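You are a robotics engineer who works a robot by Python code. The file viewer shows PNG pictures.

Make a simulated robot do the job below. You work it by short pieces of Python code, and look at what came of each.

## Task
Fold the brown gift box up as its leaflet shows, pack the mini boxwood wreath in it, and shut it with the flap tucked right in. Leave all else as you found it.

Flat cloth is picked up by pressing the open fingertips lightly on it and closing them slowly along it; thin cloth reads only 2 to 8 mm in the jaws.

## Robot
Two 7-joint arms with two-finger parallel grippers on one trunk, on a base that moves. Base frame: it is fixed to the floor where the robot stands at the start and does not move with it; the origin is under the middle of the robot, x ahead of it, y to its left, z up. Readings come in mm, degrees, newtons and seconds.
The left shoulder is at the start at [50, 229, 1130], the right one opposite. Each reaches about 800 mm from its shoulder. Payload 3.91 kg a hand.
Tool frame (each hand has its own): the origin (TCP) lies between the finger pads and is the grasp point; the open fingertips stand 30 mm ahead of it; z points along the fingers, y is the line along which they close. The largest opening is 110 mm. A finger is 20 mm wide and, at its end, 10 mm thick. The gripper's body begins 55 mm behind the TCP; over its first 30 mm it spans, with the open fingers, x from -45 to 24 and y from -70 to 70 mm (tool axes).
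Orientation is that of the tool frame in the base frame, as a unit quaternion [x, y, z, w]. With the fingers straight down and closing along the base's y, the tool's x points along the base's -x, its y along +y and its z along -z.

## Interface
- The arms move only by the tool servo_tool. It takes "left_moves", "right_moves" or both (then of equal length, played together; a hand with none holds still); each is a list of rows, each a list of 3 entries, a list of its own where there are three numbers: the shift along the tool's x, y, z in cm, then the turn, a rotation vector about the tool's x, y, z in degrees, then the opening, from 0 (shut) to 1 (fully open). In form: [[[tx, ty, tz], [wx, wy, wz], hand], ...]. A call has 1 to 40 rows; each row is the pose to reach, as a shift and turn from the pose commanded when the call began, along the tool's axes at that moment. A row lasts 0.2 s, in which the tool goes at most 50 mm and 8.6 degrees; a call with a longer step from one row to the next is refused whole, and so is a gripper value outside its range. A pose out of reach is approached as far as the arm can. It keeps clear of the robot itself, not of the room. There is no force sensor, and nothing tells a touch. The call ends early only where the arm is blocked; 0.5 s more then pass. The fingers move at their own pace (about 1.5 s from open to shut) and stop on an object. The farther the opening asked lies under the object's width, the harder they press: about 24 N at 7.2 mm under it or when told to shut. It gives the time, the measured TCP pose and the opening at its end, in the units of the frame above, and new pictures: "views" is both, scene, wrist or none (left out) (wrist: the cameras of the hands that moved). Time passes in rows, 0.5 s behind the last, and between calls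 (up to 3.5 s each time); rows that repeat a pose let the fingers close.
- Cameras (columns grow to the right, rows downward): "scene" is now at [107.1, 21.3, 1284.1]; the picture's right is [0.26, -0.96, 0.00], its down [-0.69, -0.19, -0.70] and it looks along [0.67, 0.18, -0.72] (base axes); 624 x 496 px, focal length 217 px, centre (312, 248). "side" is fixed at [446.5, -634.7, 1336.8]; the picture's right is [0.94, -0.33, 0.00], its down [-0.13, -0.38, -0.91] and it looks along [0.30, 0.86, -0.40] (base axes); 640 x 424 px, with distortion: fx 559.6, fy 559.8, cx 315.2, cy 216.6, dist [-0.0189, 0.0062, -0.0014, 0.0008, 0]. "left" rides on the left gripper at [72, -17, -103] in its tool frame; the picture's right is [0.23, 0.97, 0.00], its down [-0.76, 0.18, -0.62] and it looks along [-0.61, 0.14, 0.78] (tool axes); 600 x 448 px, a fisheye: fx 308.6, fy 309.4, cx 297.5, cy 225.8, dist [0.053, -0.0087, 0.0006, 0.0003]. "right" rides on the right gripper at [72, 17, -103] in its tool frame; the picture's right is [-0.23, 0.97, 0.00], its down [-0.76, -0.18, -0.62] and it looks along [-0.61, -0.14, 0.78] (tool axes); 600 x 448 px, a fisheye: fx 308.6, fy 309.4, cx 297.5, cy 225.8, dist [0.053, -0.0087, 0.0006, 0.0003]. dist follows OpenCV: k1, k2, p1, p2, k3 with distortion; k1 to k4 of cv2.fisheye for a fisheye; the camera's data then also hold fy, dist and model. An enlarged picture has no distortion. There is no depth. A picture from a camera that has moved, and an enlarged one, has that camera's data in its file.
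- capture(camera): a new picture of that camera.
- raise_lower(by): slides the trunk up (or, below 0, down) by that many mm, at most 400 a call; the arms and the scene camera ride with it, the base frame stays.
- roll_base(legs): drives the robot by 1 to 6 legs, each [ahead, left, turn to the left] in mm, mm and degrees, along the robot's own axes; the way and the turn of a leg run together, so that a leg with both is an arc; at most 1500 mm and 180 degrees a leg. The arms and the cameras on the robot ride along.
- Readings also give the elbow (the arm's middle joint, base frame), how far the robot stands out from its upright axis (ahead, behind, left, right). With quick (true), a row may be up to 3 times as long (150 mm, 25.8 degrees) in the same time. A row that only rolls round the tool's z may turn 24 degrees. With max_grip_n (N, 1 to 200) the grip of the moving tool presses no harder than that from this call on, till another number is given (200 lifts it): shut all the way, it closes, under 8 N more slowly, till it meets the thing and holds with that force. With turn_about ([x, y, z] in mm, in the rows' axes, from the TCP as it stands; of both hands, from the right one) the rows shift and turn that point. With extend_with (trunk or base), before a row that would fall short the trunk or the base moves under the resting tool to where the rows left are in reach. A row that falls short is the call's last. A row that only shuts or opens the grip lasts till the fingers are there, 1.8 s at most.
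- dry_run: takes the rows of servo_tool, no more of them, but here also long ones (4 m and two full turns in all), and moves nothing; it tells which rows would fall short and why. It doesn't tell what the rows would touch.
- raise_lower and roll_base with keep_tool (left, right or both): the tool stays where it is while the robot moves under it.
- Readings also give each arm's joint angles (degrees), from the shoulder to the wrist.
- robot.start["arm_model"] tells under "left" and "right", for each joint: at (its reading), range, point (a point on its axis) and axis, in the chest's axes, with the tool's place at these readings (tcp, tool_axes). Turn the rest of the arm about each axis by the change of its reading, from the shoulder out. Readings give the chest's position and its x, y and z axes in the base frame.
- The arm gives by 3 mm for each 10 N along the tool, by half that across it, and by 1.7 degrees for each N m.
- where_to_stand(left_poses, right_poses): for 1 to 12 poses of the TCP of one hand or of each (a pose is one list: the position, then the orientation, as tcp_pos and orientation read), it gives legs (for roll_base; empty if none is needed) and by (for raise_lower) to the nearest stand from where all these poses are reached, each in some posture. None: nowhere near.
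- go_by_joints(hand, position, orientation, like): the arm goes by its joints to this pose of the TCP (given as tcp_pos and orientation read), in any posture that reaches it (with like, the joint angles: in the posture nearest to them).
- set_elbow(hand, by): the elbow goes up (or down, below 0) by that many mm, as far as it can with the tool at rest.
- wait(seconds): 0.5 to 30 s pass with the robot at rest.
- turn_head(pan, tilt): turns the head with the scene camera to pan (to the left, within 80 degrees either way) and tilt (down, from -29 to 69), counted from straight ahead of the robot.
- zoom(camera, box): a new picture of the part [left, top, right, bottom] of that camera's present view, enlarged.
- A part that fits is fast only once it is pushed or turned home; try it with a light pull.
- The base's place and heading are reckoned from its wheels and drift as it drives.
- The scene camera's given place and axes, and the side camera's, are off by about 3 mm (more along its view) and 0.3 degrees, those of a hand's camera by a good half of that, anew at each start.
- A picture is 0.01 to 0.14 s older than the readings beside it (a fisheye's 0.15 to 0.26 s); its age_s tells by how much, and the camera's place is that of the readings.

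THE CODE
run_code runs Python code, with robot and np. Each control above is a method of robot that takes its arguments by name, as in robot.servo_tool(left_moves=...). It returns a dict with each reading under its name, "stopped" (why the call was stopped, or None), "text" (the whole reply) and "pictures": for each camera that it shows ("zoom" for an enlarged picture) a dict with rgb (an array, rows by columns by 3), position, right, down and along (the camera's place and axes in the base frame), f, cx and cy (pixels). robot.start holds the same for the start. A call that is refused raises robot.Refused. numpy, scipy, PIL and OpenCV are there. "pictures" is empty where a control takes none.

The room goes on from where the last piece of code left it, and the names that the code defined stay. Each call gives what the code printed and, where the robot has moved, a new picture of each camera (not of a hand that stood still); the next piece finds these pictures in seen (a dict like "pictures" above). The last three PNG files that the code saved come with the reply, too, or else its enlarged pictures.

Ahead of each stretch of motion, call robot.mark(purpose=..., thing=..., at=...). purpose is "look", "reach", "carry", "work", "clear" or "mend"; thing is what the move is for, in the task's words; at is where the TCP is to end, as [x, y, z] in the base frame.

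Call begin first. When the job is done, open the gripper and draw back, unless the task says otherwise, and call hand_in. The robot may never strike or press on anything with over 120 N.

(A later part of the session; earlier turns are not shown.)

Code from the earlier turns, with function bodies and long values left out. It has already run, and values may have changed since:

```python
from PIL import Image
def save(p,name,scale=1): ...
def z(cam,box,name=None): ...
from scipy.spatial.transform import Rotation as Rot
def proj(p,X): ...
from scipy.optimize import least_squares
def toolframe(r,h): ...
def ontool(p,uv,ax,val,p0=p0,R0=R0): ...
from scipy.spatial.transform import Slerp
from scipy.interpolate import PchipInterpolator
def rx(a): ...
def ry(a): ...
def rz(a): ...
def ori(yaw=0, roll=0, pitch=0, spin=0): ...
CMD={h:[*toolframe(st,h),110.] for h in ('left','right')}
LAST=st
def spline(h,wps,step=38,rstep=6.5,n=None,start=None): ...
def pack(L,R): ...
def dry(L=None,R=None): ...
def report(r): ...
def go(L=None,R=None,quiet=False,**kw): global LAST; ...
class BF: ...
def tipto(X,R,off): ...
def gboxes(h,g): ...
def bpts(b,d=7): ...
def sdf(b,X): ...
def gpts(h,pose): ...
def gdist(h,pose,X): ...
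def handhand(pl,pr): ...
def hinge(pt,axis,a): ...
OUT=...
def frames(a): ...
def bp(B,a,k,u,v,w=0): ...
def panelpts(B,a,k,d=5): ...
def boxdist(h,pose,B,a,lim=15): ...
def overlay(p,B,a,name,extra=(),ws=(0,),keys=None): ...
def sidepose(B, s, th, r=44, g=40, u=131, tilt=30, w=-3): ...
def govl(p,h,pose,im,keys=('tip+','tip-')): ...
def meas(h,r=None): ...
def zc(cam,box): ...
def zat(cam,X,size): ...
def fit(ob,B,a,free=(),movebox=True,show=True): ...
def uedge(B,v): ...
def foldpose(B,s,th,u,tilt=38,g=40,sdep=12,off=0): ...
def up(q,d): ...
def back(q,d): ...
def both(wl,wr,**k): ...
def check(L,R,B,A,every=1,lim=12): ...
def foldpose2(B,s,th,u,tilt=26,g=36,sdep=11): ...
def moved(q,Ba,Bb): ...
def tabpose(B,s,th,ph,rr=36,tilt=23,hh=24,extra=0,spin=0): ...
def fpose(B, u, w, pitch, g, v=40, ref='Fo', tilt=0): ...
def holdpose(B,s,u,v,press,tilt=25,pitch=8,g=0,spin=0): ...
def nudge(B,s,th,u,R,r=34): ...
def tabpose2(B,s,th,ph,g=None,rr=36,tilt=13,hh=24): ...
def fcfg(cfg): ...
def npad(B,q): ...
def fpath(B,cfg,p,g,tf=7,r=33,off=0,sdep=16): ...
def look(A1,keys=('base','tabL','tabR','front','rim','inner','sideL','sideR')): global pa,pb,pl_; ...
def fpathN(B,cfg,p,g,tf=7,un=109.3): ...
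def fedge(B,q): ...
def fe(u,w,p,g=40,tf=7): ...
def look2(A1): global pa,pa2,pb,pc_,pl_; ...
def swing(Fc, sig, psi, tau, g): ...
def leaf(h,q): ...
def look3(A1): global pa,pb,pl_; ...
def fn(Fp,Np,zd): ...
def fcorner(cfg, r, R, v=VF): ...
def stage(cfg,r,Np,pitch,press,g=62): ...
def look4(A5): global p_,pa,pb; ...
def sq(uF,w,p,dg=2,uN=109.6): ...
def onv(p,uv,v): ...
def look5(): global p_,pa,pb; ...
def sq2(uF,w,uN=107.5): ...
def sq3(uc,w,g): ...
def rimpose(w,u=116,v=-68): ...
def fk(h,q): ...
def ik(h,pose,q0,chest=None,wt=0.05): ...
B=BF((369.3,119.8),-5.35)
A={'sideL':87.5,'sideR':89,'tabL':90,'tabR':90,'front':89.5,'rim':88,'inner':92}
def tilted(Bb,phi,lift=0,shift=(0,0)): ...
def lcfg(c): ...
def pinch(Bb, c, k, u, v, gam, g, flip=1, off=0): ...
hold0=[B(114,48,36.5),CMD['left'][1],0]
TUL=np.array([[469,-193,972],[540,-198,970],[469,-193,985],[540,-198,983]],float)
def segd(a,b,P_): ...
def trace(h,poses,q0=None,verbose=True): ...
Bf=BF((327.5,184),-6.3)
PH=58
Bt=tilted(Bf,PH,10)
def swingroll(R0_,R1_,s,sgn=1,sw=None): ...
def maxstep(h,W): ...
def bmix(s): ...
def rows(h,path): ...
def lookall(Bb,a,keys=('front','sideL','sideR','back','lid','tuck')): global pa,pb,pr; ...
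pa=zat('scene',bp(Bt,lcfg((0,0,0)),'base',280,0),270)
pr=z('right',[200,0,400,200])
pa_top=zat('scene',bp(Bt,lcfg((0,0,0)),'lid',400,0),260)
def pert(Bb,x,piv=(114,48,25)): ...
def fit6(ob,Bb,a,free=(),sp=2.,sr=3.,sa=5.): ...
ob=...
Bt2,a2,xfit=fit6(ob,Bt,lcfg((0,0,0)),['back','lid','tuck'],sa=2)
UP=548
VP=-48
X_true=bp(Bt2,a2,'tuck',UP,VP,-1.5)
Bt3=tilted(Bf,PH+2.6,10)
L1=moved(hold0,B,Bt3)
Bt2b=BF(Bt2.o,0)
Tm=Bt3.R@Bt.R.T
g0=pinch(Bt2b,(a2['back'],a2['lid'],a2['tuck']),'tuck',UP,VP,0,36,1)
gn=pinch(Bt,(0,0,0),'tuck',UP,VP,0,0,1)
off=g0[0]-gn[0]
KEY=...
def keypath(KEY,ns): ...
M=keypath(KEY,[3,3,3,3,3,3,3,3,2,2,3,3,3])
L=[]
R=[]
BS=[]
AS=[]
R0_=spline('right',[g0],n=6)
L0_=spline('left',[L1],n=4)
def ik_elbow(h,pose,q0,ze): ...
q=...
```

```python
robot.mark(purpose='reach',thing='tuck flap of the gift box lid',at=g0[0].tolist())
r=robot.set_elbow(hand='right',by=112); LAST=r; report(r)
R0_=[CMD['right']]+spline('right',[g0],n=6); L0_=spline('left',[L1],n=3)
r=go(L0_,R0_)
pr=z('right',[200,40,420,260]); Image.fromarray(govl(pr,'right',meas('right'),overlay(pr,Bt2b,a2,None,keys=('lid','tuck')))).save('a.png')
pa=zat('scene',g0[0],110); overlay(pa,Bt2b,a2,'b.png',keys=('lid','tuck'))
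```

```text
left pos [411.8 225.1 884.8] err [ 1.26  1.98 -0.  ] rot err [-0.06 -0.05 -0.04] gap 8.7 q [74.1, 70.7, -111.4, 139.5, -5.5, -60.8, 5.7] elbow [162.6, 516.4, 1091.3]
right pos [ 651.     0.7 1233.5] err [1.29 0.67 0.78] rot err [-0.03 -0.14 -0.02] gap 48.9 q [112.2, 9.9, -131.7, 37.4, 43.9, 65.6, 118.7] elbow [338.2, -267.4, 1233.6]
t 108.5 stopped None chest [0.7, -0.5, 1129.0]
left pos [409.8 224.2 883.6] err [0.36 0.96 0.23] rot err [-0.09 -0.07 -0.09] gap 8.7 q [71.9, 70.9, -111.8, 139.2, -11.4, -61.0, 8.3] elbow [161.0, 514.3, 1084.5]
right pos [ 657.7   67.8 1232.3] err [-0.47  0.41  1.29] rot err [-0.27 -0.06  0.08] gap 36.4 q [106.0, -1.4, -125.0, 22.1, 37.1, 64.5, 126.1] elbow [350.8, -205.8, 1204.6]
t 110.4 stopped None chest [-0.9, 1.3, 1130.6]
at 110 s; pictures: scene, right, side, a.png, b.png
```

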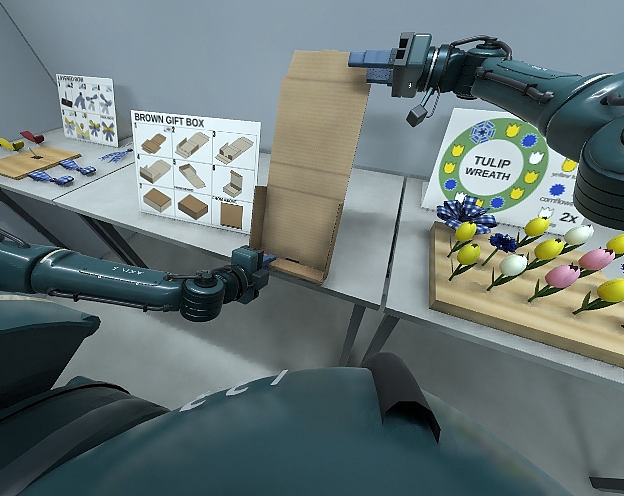

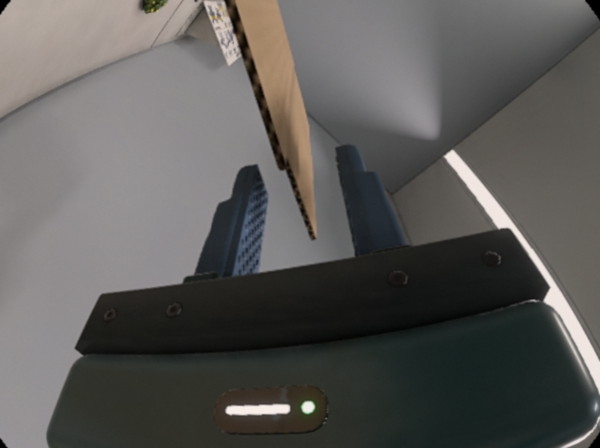

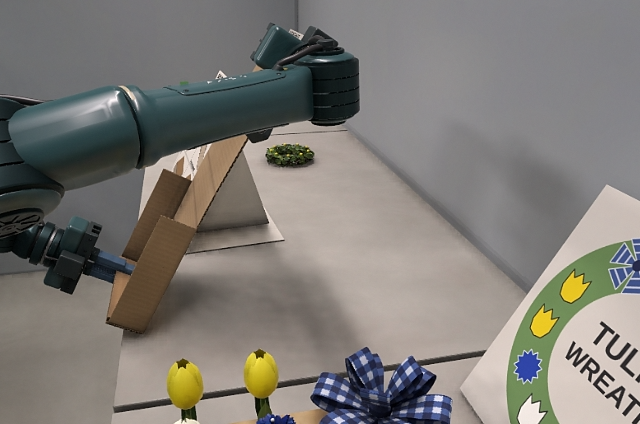

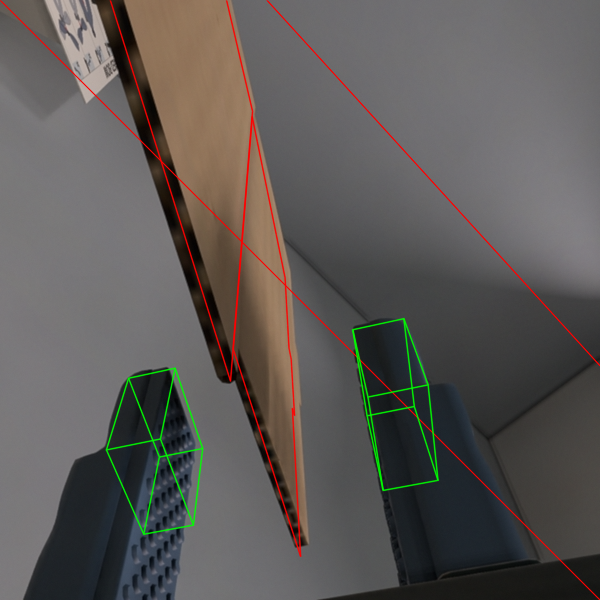

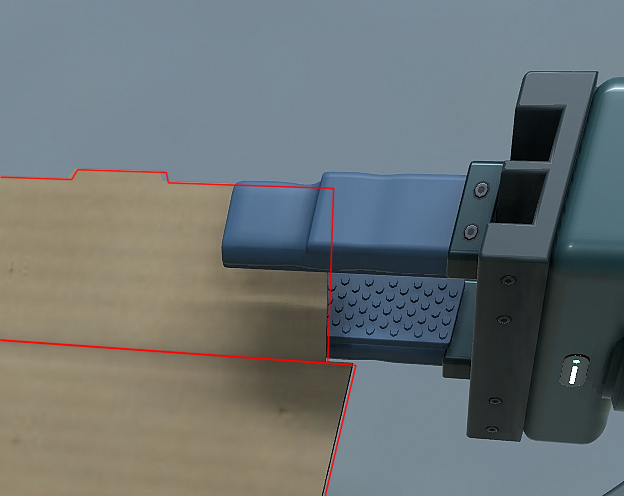

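```python
KEY=[(PH+2.6,10,(0,0,0)),(57,11,(5,10,7)),(48,13,(16,19,14)),(36,16,(34,24,22)),(22,19,(56,26,33)),(9,21,(77,24,48)),(0,22,(88,20,66)),(0,22,(84,22,90)),(0,22,(68,34,108)),(0,22,(58,44,118)),(0,22,(48,62,92)),(0,18,(45,68,66)),(0,8,(45,50,60)),(0,0,(45,35,59))]
Mk=np.array([[k[0],k[1],*k[2]] for k in KEY],float)
th=Mk[:,0]+Mk[:,2:].sum(1); dd=np.maximum(np.abs(np.diff(th))/7.2,np.maximum(np.abs(np.diff(Mk[:,2:],axis=0)).max(1)/8,2.5)); tk=np.r_[0,np.cumsum(np.ceil(dd))]
M=PchipInterpolator(tk,Mk)(np.arange(1,tk[-1]+1)); print(tk)
ov=Bf.R[:,1]*(off@Bf.R[:,1])
L=[];R=[];BS=[];AS=[]
for i,m in enumerate(M):
    f=max(0,1-(i+1)/15); bl=tilted(Bf,m[0],m[1]); bb=tilted(Bf,m[0]-2.6*f,m[1])
    L.append(moved(hold0,B,bl)); q=pinch(bb,m[2:],'tuck',UP,VP,0,0,1); q[0]=q[0]+(off-ov)*f+ov; R.append(q); BS.append(bb); AS.append(lcfg(m[2:]))
print(maxstep('right',R),maxstep('left',L),len(L))
n1=int(tk[7])
r=go(None,[[g0[0],g0[1],0]],quiet=True); print(r['right_finger_gap'])
robot.mark(purpose='work',thing='back wall and tuck flap of the gift box',at=R[n1-1][0].tolist())
r=go(L[:n1],R[:n1])
lookall(BS[n1-1],AS[n1-1])
```

```text
[ 0.  3.  6.  9. 12. 15. 18. 22. 25. 28. 32. 36. 40. 43.]
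(np.float64(19.2), np.float64(7.54)) (np.float64(3.8), np.float64(4.78)) 43
2.4
left pos [444.6 219.1 911.7] err [-1.48 -0.1   0.4 ] rot err [-0.38 -0.5  -0.01] gap 9.3 q [97.3, 51.2, -103.7, 107.0, 93.2, -79.0, -41.5] elbow [259.5, 459.2, 1148.2]
right pos [ 542.3   81.9 1084.3] err [ 0.83  1.63 -0.6 ] rot err [-0.52  0.32  0.25] gap 2.2 q [84.1, 25.6, -88.3, 81.7, -3.3, 27.8, -18.2] elbow [337.8, -346.6, 1096.6]
t 115.9 stopped None chest [0.0, -0.8, 1125.3]
at 116 s; pictures: scene, right, left, side, a.png, b.png, c.png
```

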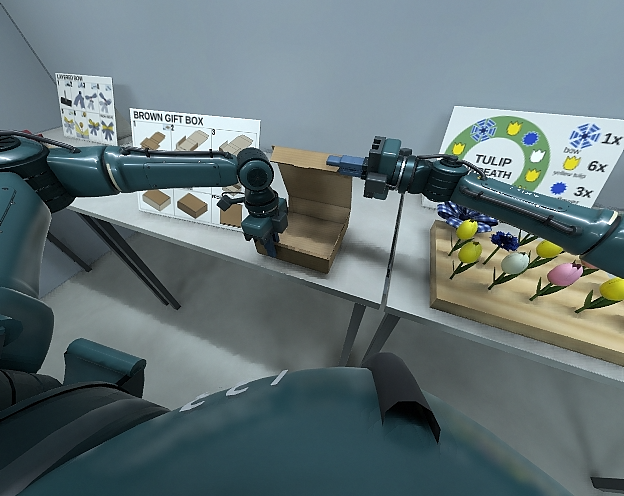

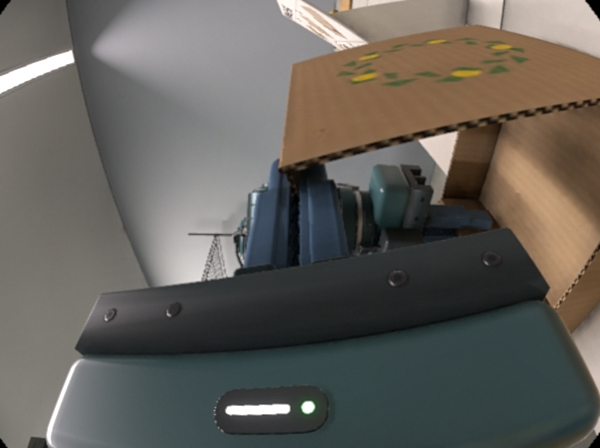

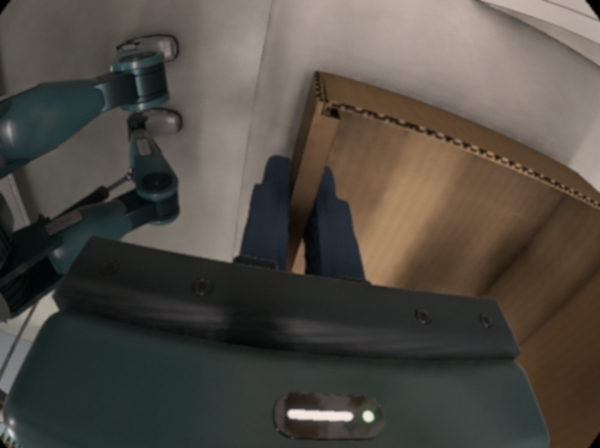

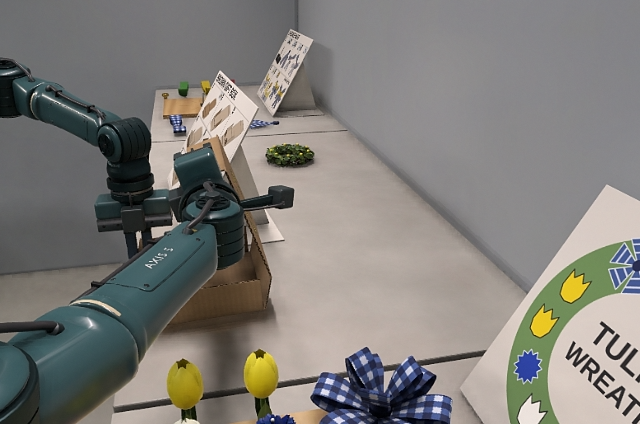

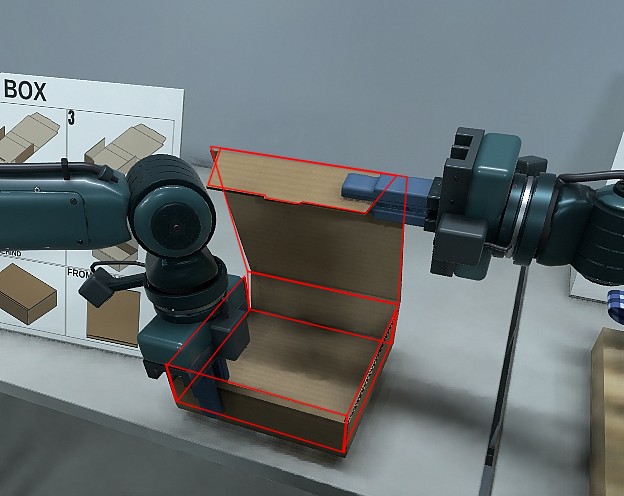

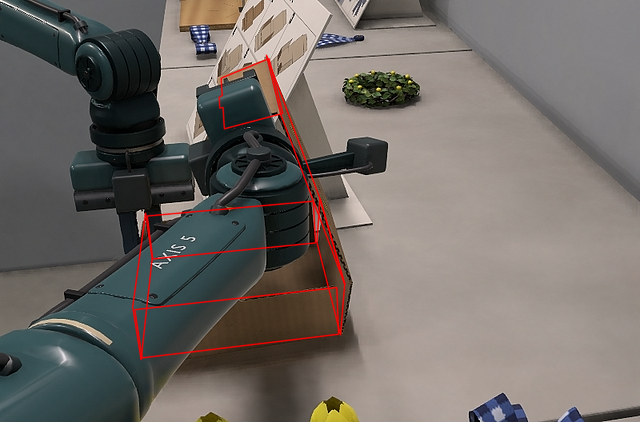

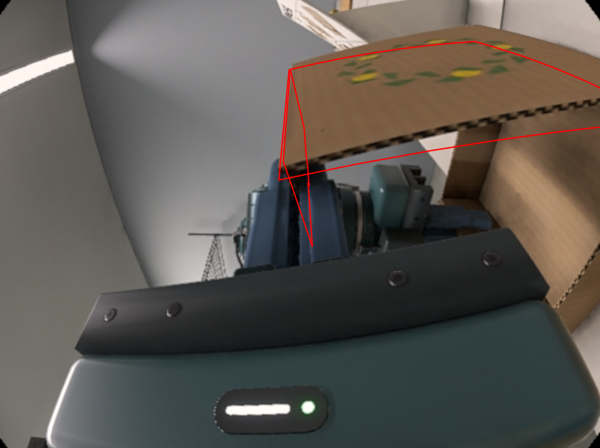

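```python
q=np.array(LAST['right_joint angles']); tl=[]
for i in range(n1,len(R)):
    q,e,J=ik('right',R[i],q); tl.append(round(min(segd(J[3],J[5],TUL)-45-18,gdist('right',R[i],TUL)[0]-18)))
print(tl,np.round(q))
if min(tl)>15:
    robot.mark(purpose='work',thing='tuck flap of the gift box',at=R[-1][0].tolist())
    r=go(L[n1:],R[n1:])
    lookall(BS[-1],AS[-1])
```

```text
[38, 35, 32, 28, 25, 23, 21, 20, 21, 22, 23, 25, 27, 27, 30, 37, 44, 49, 51, 51, 50] [  88.    5. -100.   32.   12.   57.   33.]
left pos [445.8 219.1 897.7] err [-0.28 -0.1   8.4 ] rot err [ 0.28 -0.21 -0.18] gap 9.0 q [94.9, 50.4, -104.4, 105.7, 91.4, -77.5, -41.8] elbow [262.8, 455.2, 1143.5]
right pos [ 655.2   67.1 1081.1] err [-1.45 -0.46  3.23] rot err [ 0.34 -0.58  0.1 ] gap 2.2 q [87.2, 4.7, -98.4, 30.8, 10.8, 58.1, 32.2] elbow [362.9, -233.2, 1113.6]
t 120.6 stopped None chest [-0.5, -1.8, 1130.8]
at 121 s; pictures: scene, right, left, side, a.png, b.png, c.png
```

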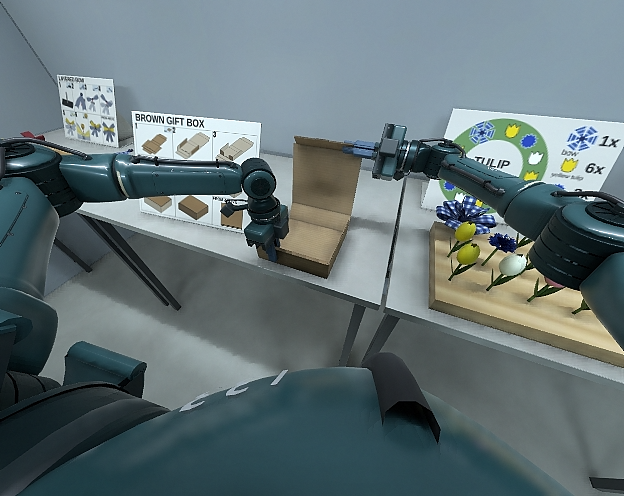

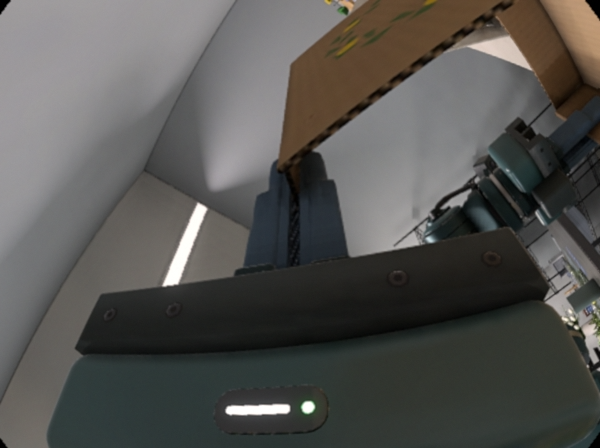

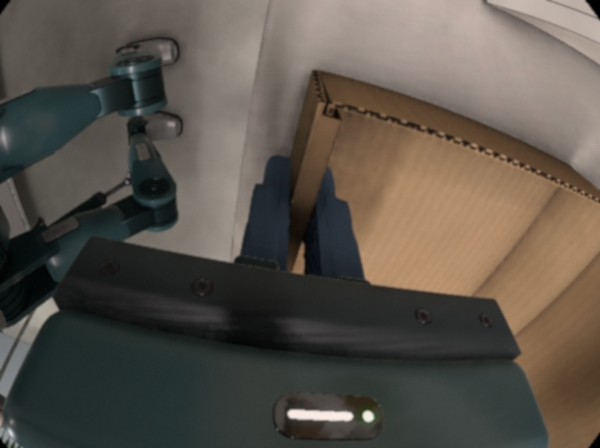

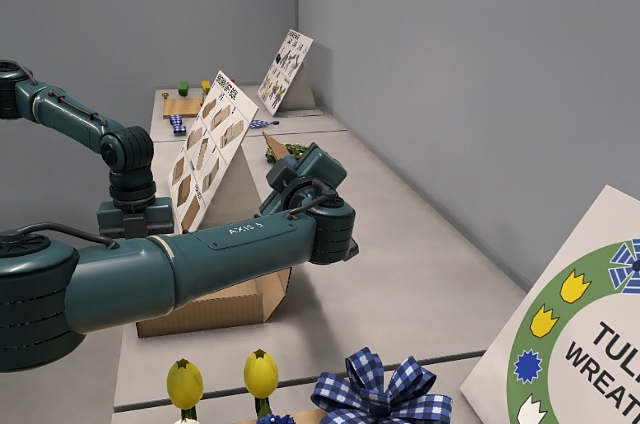

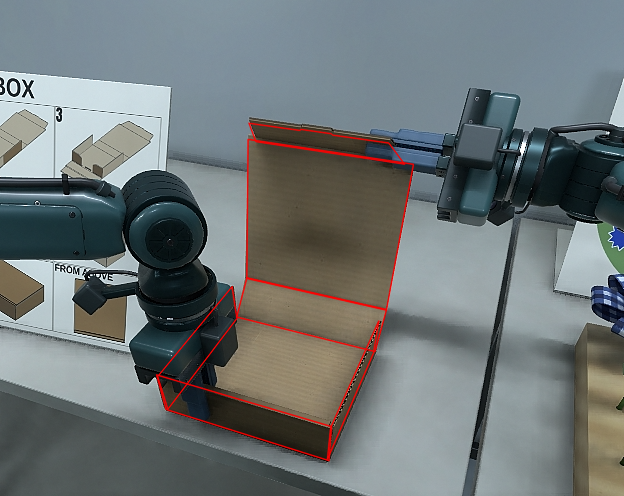

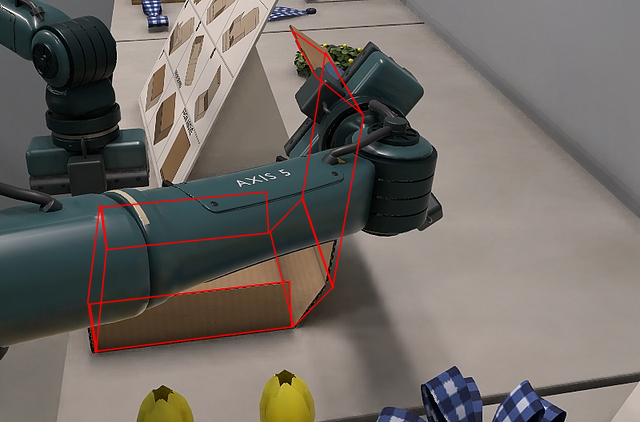

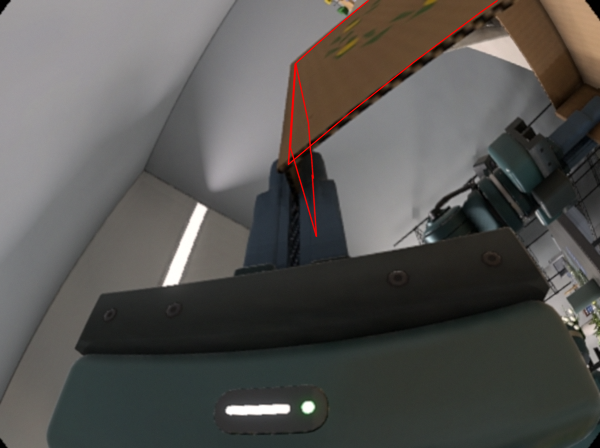

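```python
cl,cr=CMD['left'],CMD['right']
ol=[cl[0]+[0,0,8],cl[1],22]; orr=[cr[0]+[0,0,2],cr[1],24]
Ltr=[np.array([335,335,1010.]),ori(pitch=18),70]
Rtr=[np.array([305,-195,1085.]),pinch(Bf,(45,35,59),'lid',440,-68,38,40,1)[1],44]
L=[[cl[0]+[0,0,6],cl[1],10],ol]+spline('left',[up(ol,[0,0,62]),[np.array([390,275,995.]),ori(pitch=9,spin=-50),45],Ltr],start=ol,step=34,rstep=7.8)
R=[[cr[0]+[0,0,1],cr[1],12],orr]+spline('right',[back(orr,62),[np.array([520,-70,1110.]),Slerp([0,1],Rot.from_matrix([cr[1],Rtr[1]]))(0.35).as_matrix(),40],Rtr],start=orr,n=len(L)-2)
print(len(L),maxstep('left',L),maxstep('right',R))
q=np.array(LAST['right_joint angles']); tl=[]
for s in R:
    q,e,J=ik('right',s,q); tl.append(round(min(segd(J[3],J[5],TUL)-45-18,gdist('right',s,TUL)[0]-18)))
print(tl,np.round(q),J[3]); check(L,R,Bf,lcfg((45,35,59)),3); r=dry(L,R)
```

```text
21 (np.float64(27.0), np.float64(6.7)) (np.float64(33.6), np.float64(4.9))
[51, 52, 50, 46, 45, 54, 60, 52, 30, 27, 38, 30, 45, 63, 82, 106, 109, 112, 122, 131, 134] [ 181.   68. -177.  130.  -19.   54.  118.] [  66.82 -517.99 1247.94]
0 (166.7, 'body', 'tip+') L {'tabL': (3.0, 'fin-'), 'front': (-0.3, 'fin-'), 'rim': (1.2, 'fin-'), 'inner': (0.9, 'tip+')} R {'tuck': (3.7, 'fin+')}
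3 (172.0, 'body', 'tip+') L {'tabL': (9.0, 'tip-'), 'front': (5.7, 'tip-'), 'rim': (7.2, 'tip-'), 'inner': (7.2, 'tip+')} R {'tuck': (7.9, 'tip+')}
6 (215.8, 'wrist', 'tip+') L {} R {}
9 (260.0, 'block', 'tip+') L {} R {}
12 (296.8, 'wrist', 'tip+') L {} R {}
15 (343.9, 'body', 'tip+') L {} R {}
18 (408.1, 'body', 'tip+') L {} R {}
every row is in reach
at 121 s; pictures: scene, side
```

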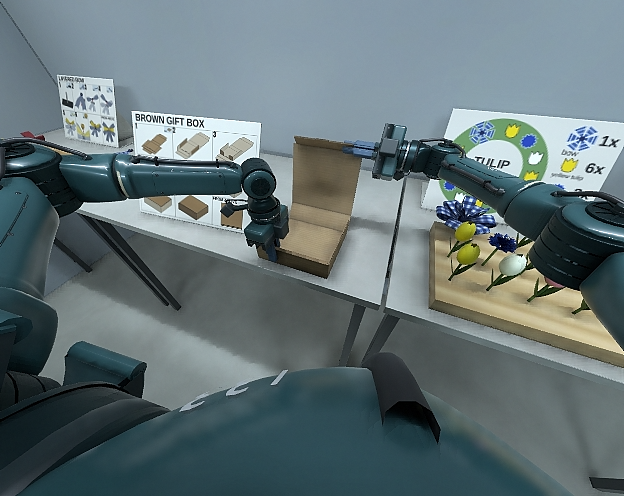

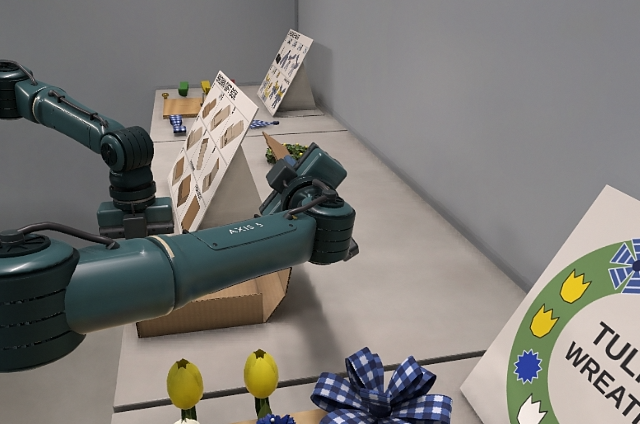

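```python
Rtr=[np.array([365,-95,1078.]),Rtr[1],44]
R=[[cr[0]+[0,0,1],cr[1],12],orr]+spline('right',[up(back(orr,60),[-4,0,8]),[np.array([520,-40,1120.]),Slerp([0,1],Rot.from_matrix([cr[1],Rtr[1]]))(0.35).as_matrix(),40],Rtr],start=orr,n=len(L)-2)
q=np.array(LAST['right_joint angles']); tl=[]
for s in R:
    q,e,J=ik('right',s,q); tl.append(round(min(segd(J[3],J[5],TUL)-45-18,gdist('right',s,TUL)[0]-18)))
print(tl,np.round(q),J[3]); r=dry(L,R)
if 'every row' in r['text'] and min(tl)>25:
    robot.mark(purpose='clear',thing='brown gift box',at=Ltr[0].tolist())
    r=go(L,R); print(r['stands out'])
    a=lcfg((45,35,59)); pa=zat('scene',Bf(240,0,100),170); pb=zc('side',[110,120,370,350])
    overlay(pa,Bf,a,'a.png',keys=('front','sideL','sideR','back','lid','tuck')); overlay(pb,Bf,a,'b.png',keys=('front','sideL','sideR','back','lid','tuck'))
```

```text
[51, 52, 50, 48, 51, 62, 64, 54, 38, 45, 50, 46, 50, 58, 63, 72, 84, 96, 102, 97, 95] [ 151.   43. -152.  123.    5.   37.  104.] [ 177.4  -436.99 1324.78]
every row is in reach
left pos [ 335.8  335.2 1010.5] err [0.8 0.2 0.5] rot err [ 0.11 -0.06  0.02] gap 69.9 q [110.4, 91.1, -95.3, 137.7, 87.8, -88.1, 46.6] elbow [62.5, 538.3, 1132.2]
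right pos [ 365.1  -94.2 1077.5] err [ 0.1  0.8 -0.5] rot err [ 0.01 -0.11  0.27] gap 43.2 q [140.0, 53.8, -136.2, 123.1, -18.3, 38.8, 125.4] elbow [187.2, -471.5, 1268.5]
t 125.1 stopped None chest [1.0, -0.7, 1130.0]
[427.0, 295.0, 602.0, 543.0]
at 125 s; pictures: scene, right, left, side, a.png, b.png
```

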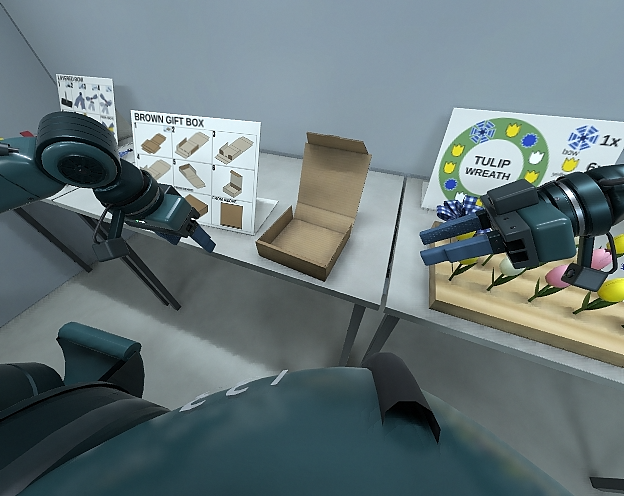

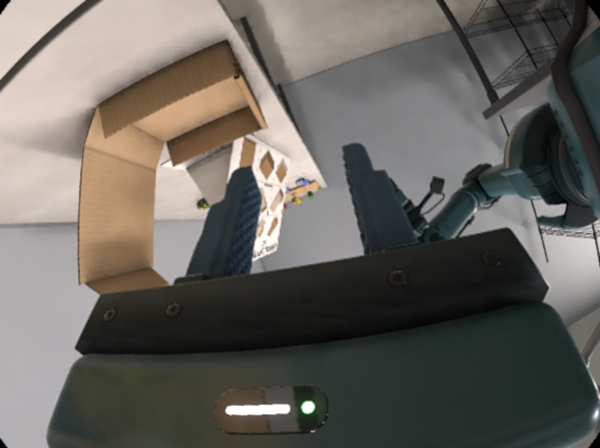

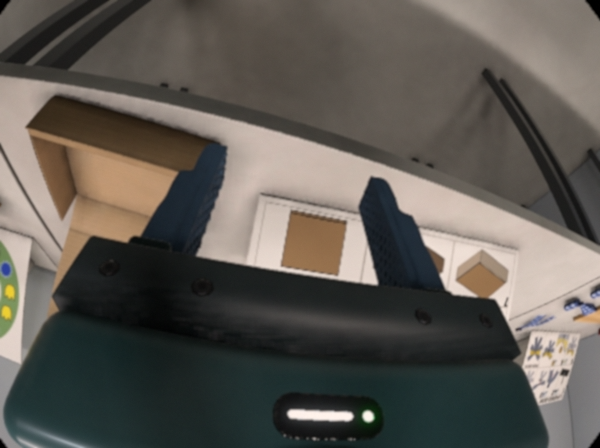

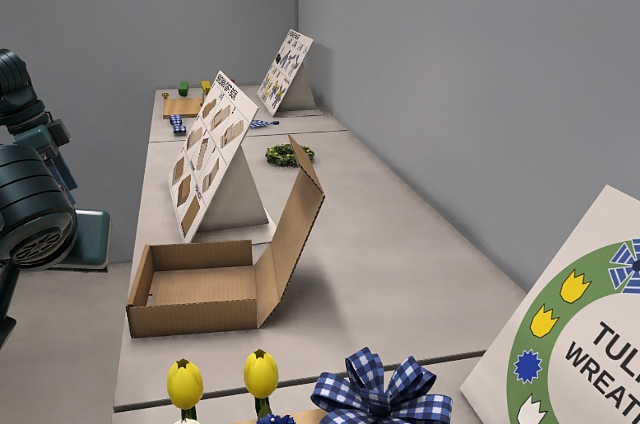

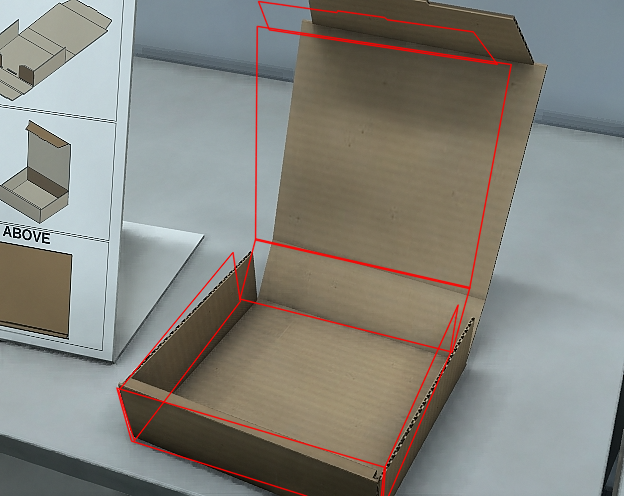

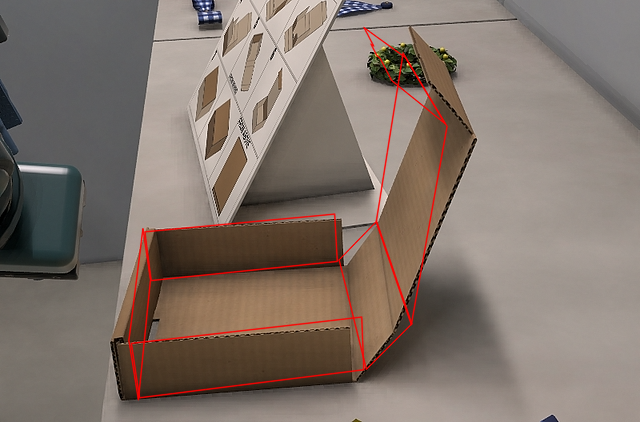

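```python
pa=zat('scene',Bf(250,0,110),180); pb=zc('side',[110,120,370,350]); save(pa,'a.png'); save(pb,'b.png')
```

```text
at 125 s; pictures: a.png, b.png
```

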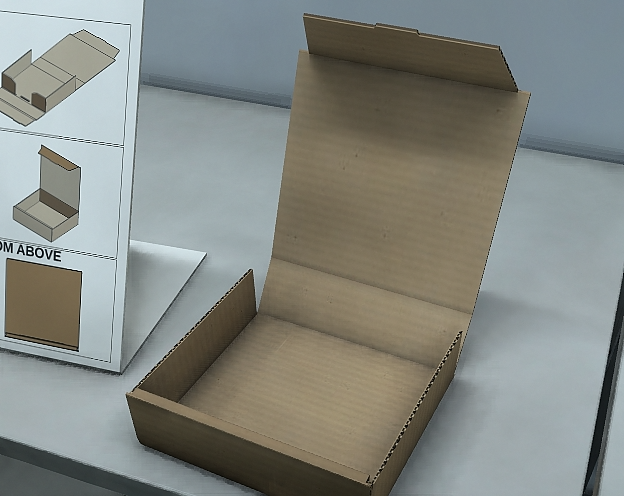

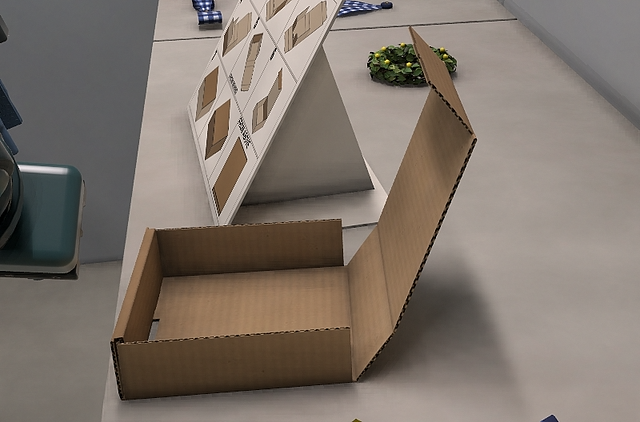

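```python
ob=[(pa,(304,16),('tuck',570.4,75.1,0)),(pa,(499,48),('tuck',570.4,-75.1,0)),(pa,(299,50),('lid',519.6,96.2,0)),(pa,(529,93),('lid',519.6,-96.2,0)),(pa,(251,269),('sideL',290,147.3,-1.5)),(pa,(461,331),('sideR',290,-147.3,-1.5)),(pa,(126,394),('front',56.3,97,-3)),(pa,(273,256),('lid',347.3,96.2,0)),(pa,(471,316),('lid',347.3,-96.2,0)),
(pb,(410,27),('tuck',570.4,75.1,0)),(pb,(429,83),('tuck',570.4,-75.1,-1.5)),(pb,(475,139),('lid',519.6,-96.2,-1.5)),(pb,(341,219),('sideL',290,147.3,-1.5)),(pb,(350,326),('sideR',290,-147.3,-1.5)),(pb,(111,342),('front',56.3,-97,-3)),(pb,(121,399),('front',110.7,-97,-3)),(pb,(394,332),('lid',347.3,-96.2,-1.5))]
Bo,Ao=fit(ob,Bf,lcfg((40,30,50)),['back','lid','tuck','sideL','sideR','front'])
print(uedge(Bo,97),uedge(Bo,-97))
pw=zc('side',[250,130,330,185]); save(pw,'a.png')
r=robot.where_to_stand(left_poses=[[*(np.array([865,842,880.])).tolist(),*Rot.from_matrix(ori(pitch=20)).as_quat().tolist()]]); print(r['text'])
```

```text
B [326.99 194.8  852.8 ] -11.28 {'sideL': 88.5, 'sideR': 90.2, 'tabL': 90.0, 'tabR': 90.0, 'front': 90.1, 'rim': 88.0, 'inner': 92.0, 'back': 53.8, 'lid': 14.6, 'tuck': 60.0} res mm [-0.6 -0.8 -0.6  0.   0.3  0.   1.2  0.  -0.2 -0.1 -0.8 -0.  -0.2 -0.4 -1.4  0.3  1.2 -1.6 -0.8  0.9  0.2 -1.1  0.4  1.   0.8  0.4 -0.3  1.4 -0.2
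 -1.  -0.8  0.8  0.4  0.2]
78.37534371017709 95.23204024625008
legs: [[300.0, 450.0, 0.0]]
by: 0.0
at 125 s; pictures: scene, side, a.png
```

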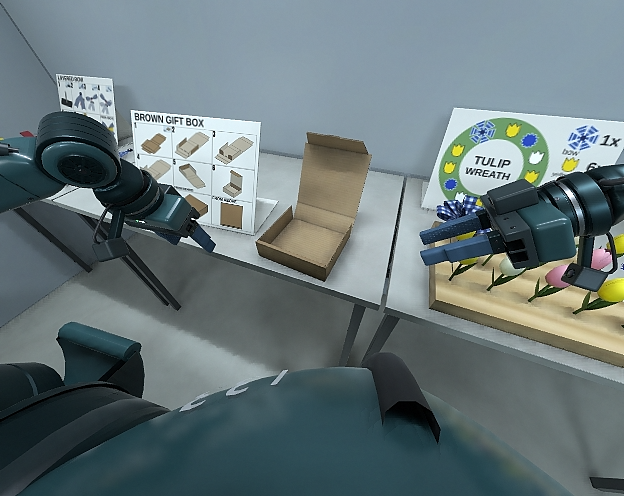

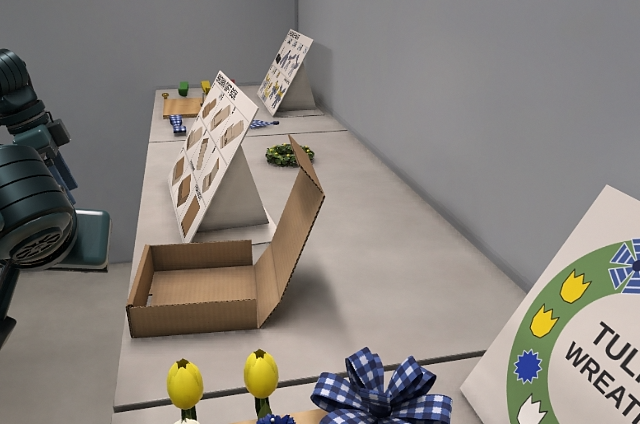

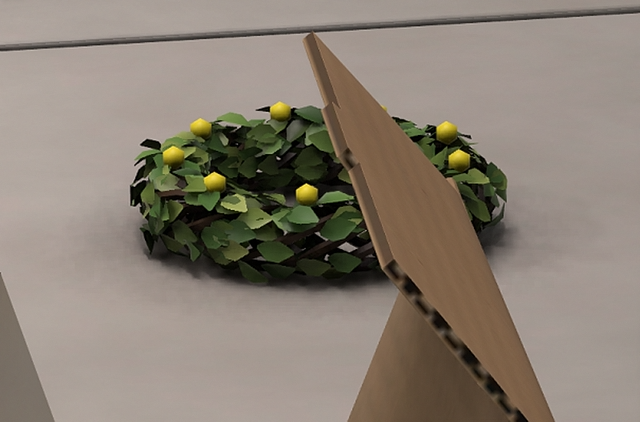

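```python
import inspect
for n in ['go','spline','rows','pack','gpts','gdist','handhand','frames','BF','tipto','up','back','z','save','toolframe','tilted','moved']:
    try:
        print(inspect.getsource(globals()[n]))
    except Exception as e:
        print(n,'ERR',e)
print(A, Ao, OUT)
ps=robot.capture(camera='side')['pictures']['side']; pc=robot.capture(camera='scene')['pictures']['scene']
Image.fromarray(ps['rgb']).resize((1280,848)).save('a.png'); Image.fromarray(pc['rgb']).resize((1248,992)).save('b.png')
pw=zat('side',np.array([865,790,870.]),120); Image.fromarray(pw['rgb']).save('c.png')
```

```text
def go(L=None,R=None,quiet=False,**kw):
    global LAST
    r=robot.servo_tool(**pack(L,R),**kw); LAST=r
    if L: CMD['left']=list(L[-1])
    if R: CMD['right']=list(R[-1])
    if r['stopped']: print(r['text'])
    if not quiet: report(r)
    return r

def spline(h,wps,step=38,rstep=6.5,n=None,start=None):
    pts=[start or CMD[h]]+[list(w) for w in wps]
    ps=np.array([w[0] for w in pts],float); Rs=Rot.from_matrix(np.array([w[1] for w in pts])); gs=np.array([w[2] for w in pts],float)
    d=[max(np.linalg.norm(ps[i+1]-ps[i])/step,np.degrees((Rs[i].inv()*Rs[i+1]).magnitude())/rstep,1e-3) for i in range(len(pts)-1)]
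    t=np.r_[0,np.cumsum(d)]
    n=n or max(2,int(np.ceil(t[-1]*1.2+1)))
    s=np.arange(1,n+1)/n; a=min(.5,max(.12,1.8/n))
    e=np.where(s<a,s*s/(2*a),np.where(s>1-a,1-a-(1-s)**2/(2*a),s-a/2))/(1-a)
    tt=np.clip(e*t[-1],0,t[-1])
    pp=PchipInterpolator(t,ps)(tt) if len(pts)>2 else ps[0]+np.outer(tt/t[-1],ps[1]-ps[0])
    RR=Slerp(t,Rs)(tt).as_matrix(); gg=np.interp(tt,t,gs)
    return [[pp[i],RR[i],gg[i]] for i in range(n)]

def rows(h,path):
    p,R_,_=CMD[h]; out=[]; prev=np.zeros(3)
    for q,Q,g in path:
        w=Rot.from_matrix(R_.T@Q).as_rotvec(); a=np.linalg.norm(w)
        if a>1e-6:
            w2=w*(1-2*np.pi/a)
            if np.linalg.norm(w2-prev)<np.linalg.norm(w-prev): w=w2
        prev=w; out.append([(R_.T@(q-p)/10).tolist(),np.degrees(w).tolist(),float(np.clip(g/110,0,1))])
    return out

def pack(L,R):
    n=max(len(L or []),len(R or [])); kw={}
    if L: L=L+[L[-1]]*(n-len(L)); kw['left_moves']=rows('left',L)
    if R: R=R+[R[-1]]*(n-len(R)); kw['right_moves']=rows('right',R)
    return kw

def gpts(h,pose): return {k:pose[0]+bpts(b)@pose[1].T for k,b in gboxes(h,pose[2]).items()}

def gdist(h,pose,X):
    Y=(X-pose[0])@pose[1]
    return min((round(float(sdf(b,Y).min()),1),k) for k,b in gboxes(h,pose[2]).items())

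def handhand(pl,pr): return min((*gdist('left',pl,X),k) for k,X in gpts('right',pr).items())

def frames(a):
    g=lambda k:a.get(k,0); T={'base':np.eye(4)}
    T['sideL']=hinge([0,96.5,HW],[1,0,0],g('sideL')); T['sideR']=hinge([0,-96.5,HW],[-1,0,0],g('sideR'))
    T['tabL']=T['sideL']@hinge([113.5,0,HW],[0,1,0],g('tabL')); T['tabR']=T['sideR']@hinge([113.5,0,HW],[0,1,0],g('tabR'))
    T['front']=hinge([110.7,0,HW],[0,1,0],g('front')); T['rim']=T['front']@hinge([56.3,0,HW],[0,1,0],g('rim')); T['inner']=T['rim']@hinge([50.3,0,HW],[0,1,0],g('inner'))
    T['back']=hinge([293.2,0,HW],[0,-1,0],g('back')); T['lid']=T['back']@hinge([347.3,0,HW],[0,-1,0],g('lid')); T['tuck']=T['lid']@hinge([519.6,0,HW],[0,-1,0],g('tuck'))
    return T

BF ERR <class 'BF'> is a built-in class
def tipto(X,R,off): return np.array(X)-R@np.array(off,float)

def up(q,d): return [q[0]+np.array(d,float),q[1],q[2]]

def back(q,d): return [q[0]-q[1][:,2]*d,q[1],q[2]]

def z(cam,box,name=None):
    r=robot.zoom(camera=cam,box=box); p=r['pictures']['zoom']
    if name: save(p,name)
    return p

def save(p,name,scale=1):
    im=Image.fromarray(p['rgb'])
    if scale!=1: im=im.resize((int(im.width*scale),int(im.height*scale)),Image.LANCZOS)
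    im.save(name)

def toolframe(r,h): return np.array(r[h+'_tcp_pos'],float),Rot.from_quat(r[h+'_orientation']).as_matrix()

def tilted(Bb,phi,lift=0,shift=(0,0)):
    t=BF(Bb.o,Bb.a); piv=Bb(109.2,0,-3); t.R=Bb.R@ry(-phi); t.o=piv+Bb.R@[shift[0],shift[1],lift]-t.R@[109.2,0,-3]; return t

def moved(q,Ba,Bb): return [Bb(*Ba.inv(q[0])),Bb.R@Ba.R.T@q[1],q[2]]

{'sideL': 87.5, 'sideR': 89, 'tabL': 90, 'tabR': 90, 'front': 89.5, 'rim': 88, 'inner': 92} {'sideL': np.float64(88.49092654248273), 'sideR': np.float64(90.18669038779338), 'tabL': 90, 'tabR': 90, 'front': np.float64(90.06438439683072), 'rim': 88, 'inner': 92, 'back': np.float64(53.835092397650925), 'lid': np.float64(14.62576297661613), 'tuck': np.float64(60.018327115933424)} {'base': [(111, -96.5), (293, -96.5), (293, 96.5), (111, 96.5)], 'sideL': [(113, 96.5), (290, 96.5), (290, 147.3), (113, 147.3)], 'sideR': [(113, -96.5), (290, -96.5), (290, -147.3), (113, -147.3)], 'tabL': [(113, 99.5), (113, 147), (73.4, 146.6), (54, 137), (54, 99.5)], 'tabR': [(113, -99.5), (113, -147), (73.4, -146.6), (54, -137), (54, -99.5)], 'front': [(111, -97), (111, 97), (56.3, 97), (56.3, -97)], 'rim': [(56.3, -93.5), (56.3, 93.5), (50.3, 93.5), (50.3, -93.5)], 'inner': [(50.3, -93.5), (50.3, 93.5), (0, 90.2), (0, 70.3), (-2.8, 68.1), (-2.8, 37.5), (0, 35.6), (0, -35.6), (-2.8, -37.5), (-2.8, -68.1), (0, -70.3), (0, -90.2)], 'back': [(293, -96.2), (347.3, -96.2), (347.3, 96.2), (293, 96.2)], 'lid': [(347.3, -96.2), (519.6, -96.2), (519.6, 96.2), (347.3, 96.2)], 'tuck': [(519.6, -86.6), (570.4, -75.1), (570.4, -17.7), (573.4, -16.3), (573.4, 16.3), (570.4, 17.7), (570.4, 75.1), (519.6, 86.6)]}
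at 125 s; pictures: a.png, b.png, c.png
```

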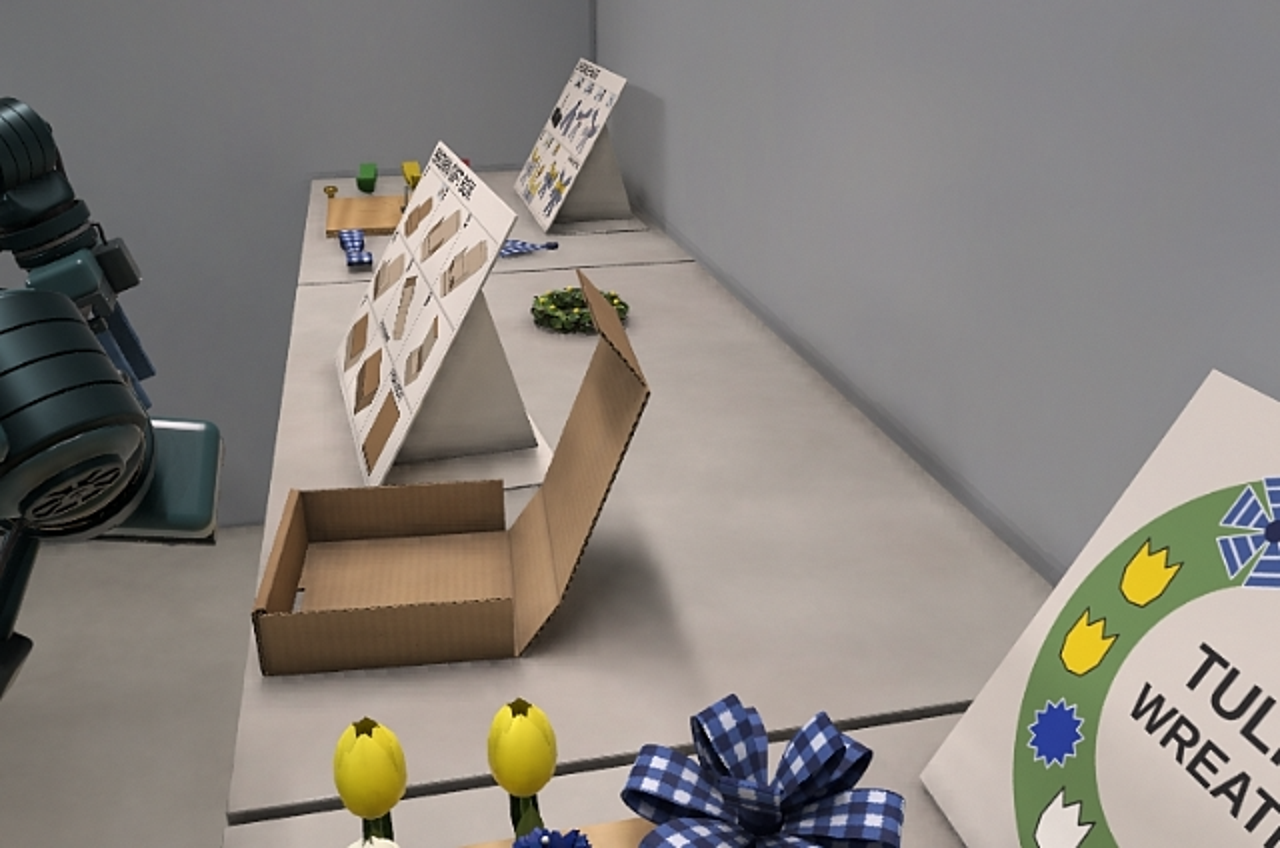

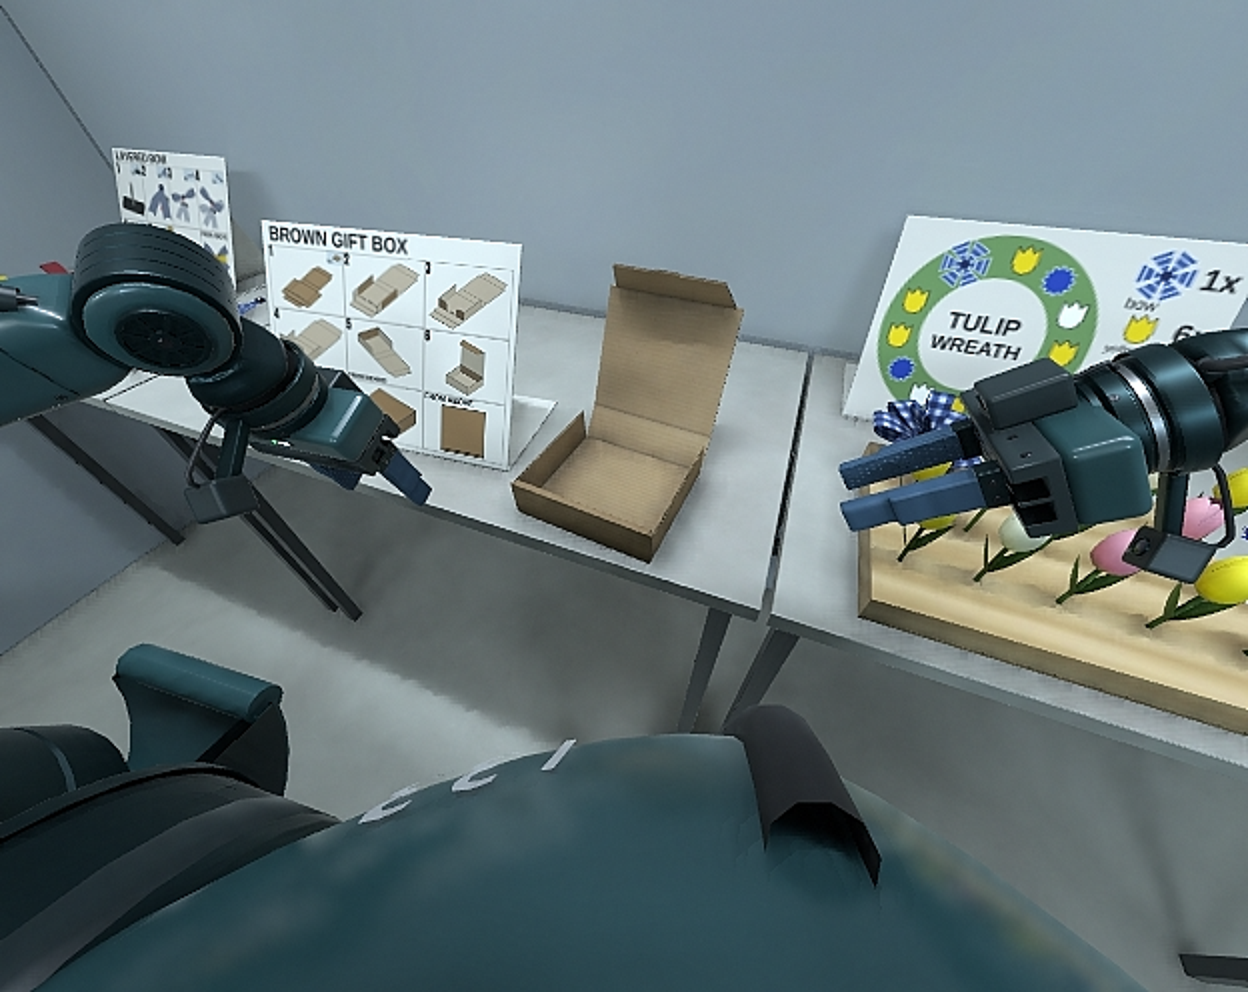

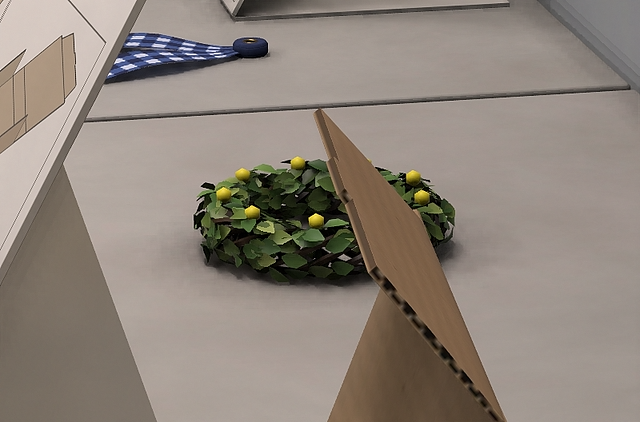

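```python
p=z('scene',[170,160,270,240],'a.png')
print(robot.start['text'][:3000])
def q4(R): return Rot.from_matrix(R).as_quat().tolist()
for yaw,pitch in [(0,20),(15,20),(0,30),(-10,20)]:
    R=ori(yaw=yaw,pitch=pitch)
    poses=[[865,840,872]+q4(R),[850,860,960]+q4(R)]
    r=robot.where_to_stand(left_poses=poses); print(yaw,pitch,r['text'])
```

```text
time: 0.0
left_tcp_pos: [275.2, 509.7, 1008.5]
left_orientation: [0.0, 1.0, -0.001, 0.001]
left_finger_gap: 109.8
left_joint angles: [46.0, 114.8, -47.1, 113.7, 106.2, -84.7, 4.8]
left_elbow: [-24.2, 519.0, 1218.0]
right_tcp_pos: [392.7, -141.4, 1039.3]
right_orientation: [0.0, 1.0, 0.0, -0.001]
right_finger_gap: 110.0
right_joint angles: [81.5, 36.5, -60.4, 113.7, -86.4, 115.2, -103.7]
right_elbow: [308.8, -398.4, 1105.0]
trunk travel left (down, up): [-350.0, 153.0]
robot x, y, heading: [0.1, 1.2, 0.2]
stands out: [437.0, 295.0, 580.0, 469.0]
chest position: [-0.2, -0.8, 1130.9]
chest axes: [[1.0, 0.0, 0.0], [0.0, 1.0, 0.0], [0.0, 0.0, 1.0]]
head pan, tilt: [15.3, 45.9]
0 20 legs: [[300.0, 450.0, 0.0]]
by: 0.0
15 20 legs: [[300.0, 450.0, 0.0]]
by: 0.0
0 30 legs: [[300.0, 450.0, 0.0]]
by: 0.0
-10 20 legs: [[300.0, 450.0, 0.0]]
by: 0.0
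at 125 s; pictures: scene, side, a.png
```

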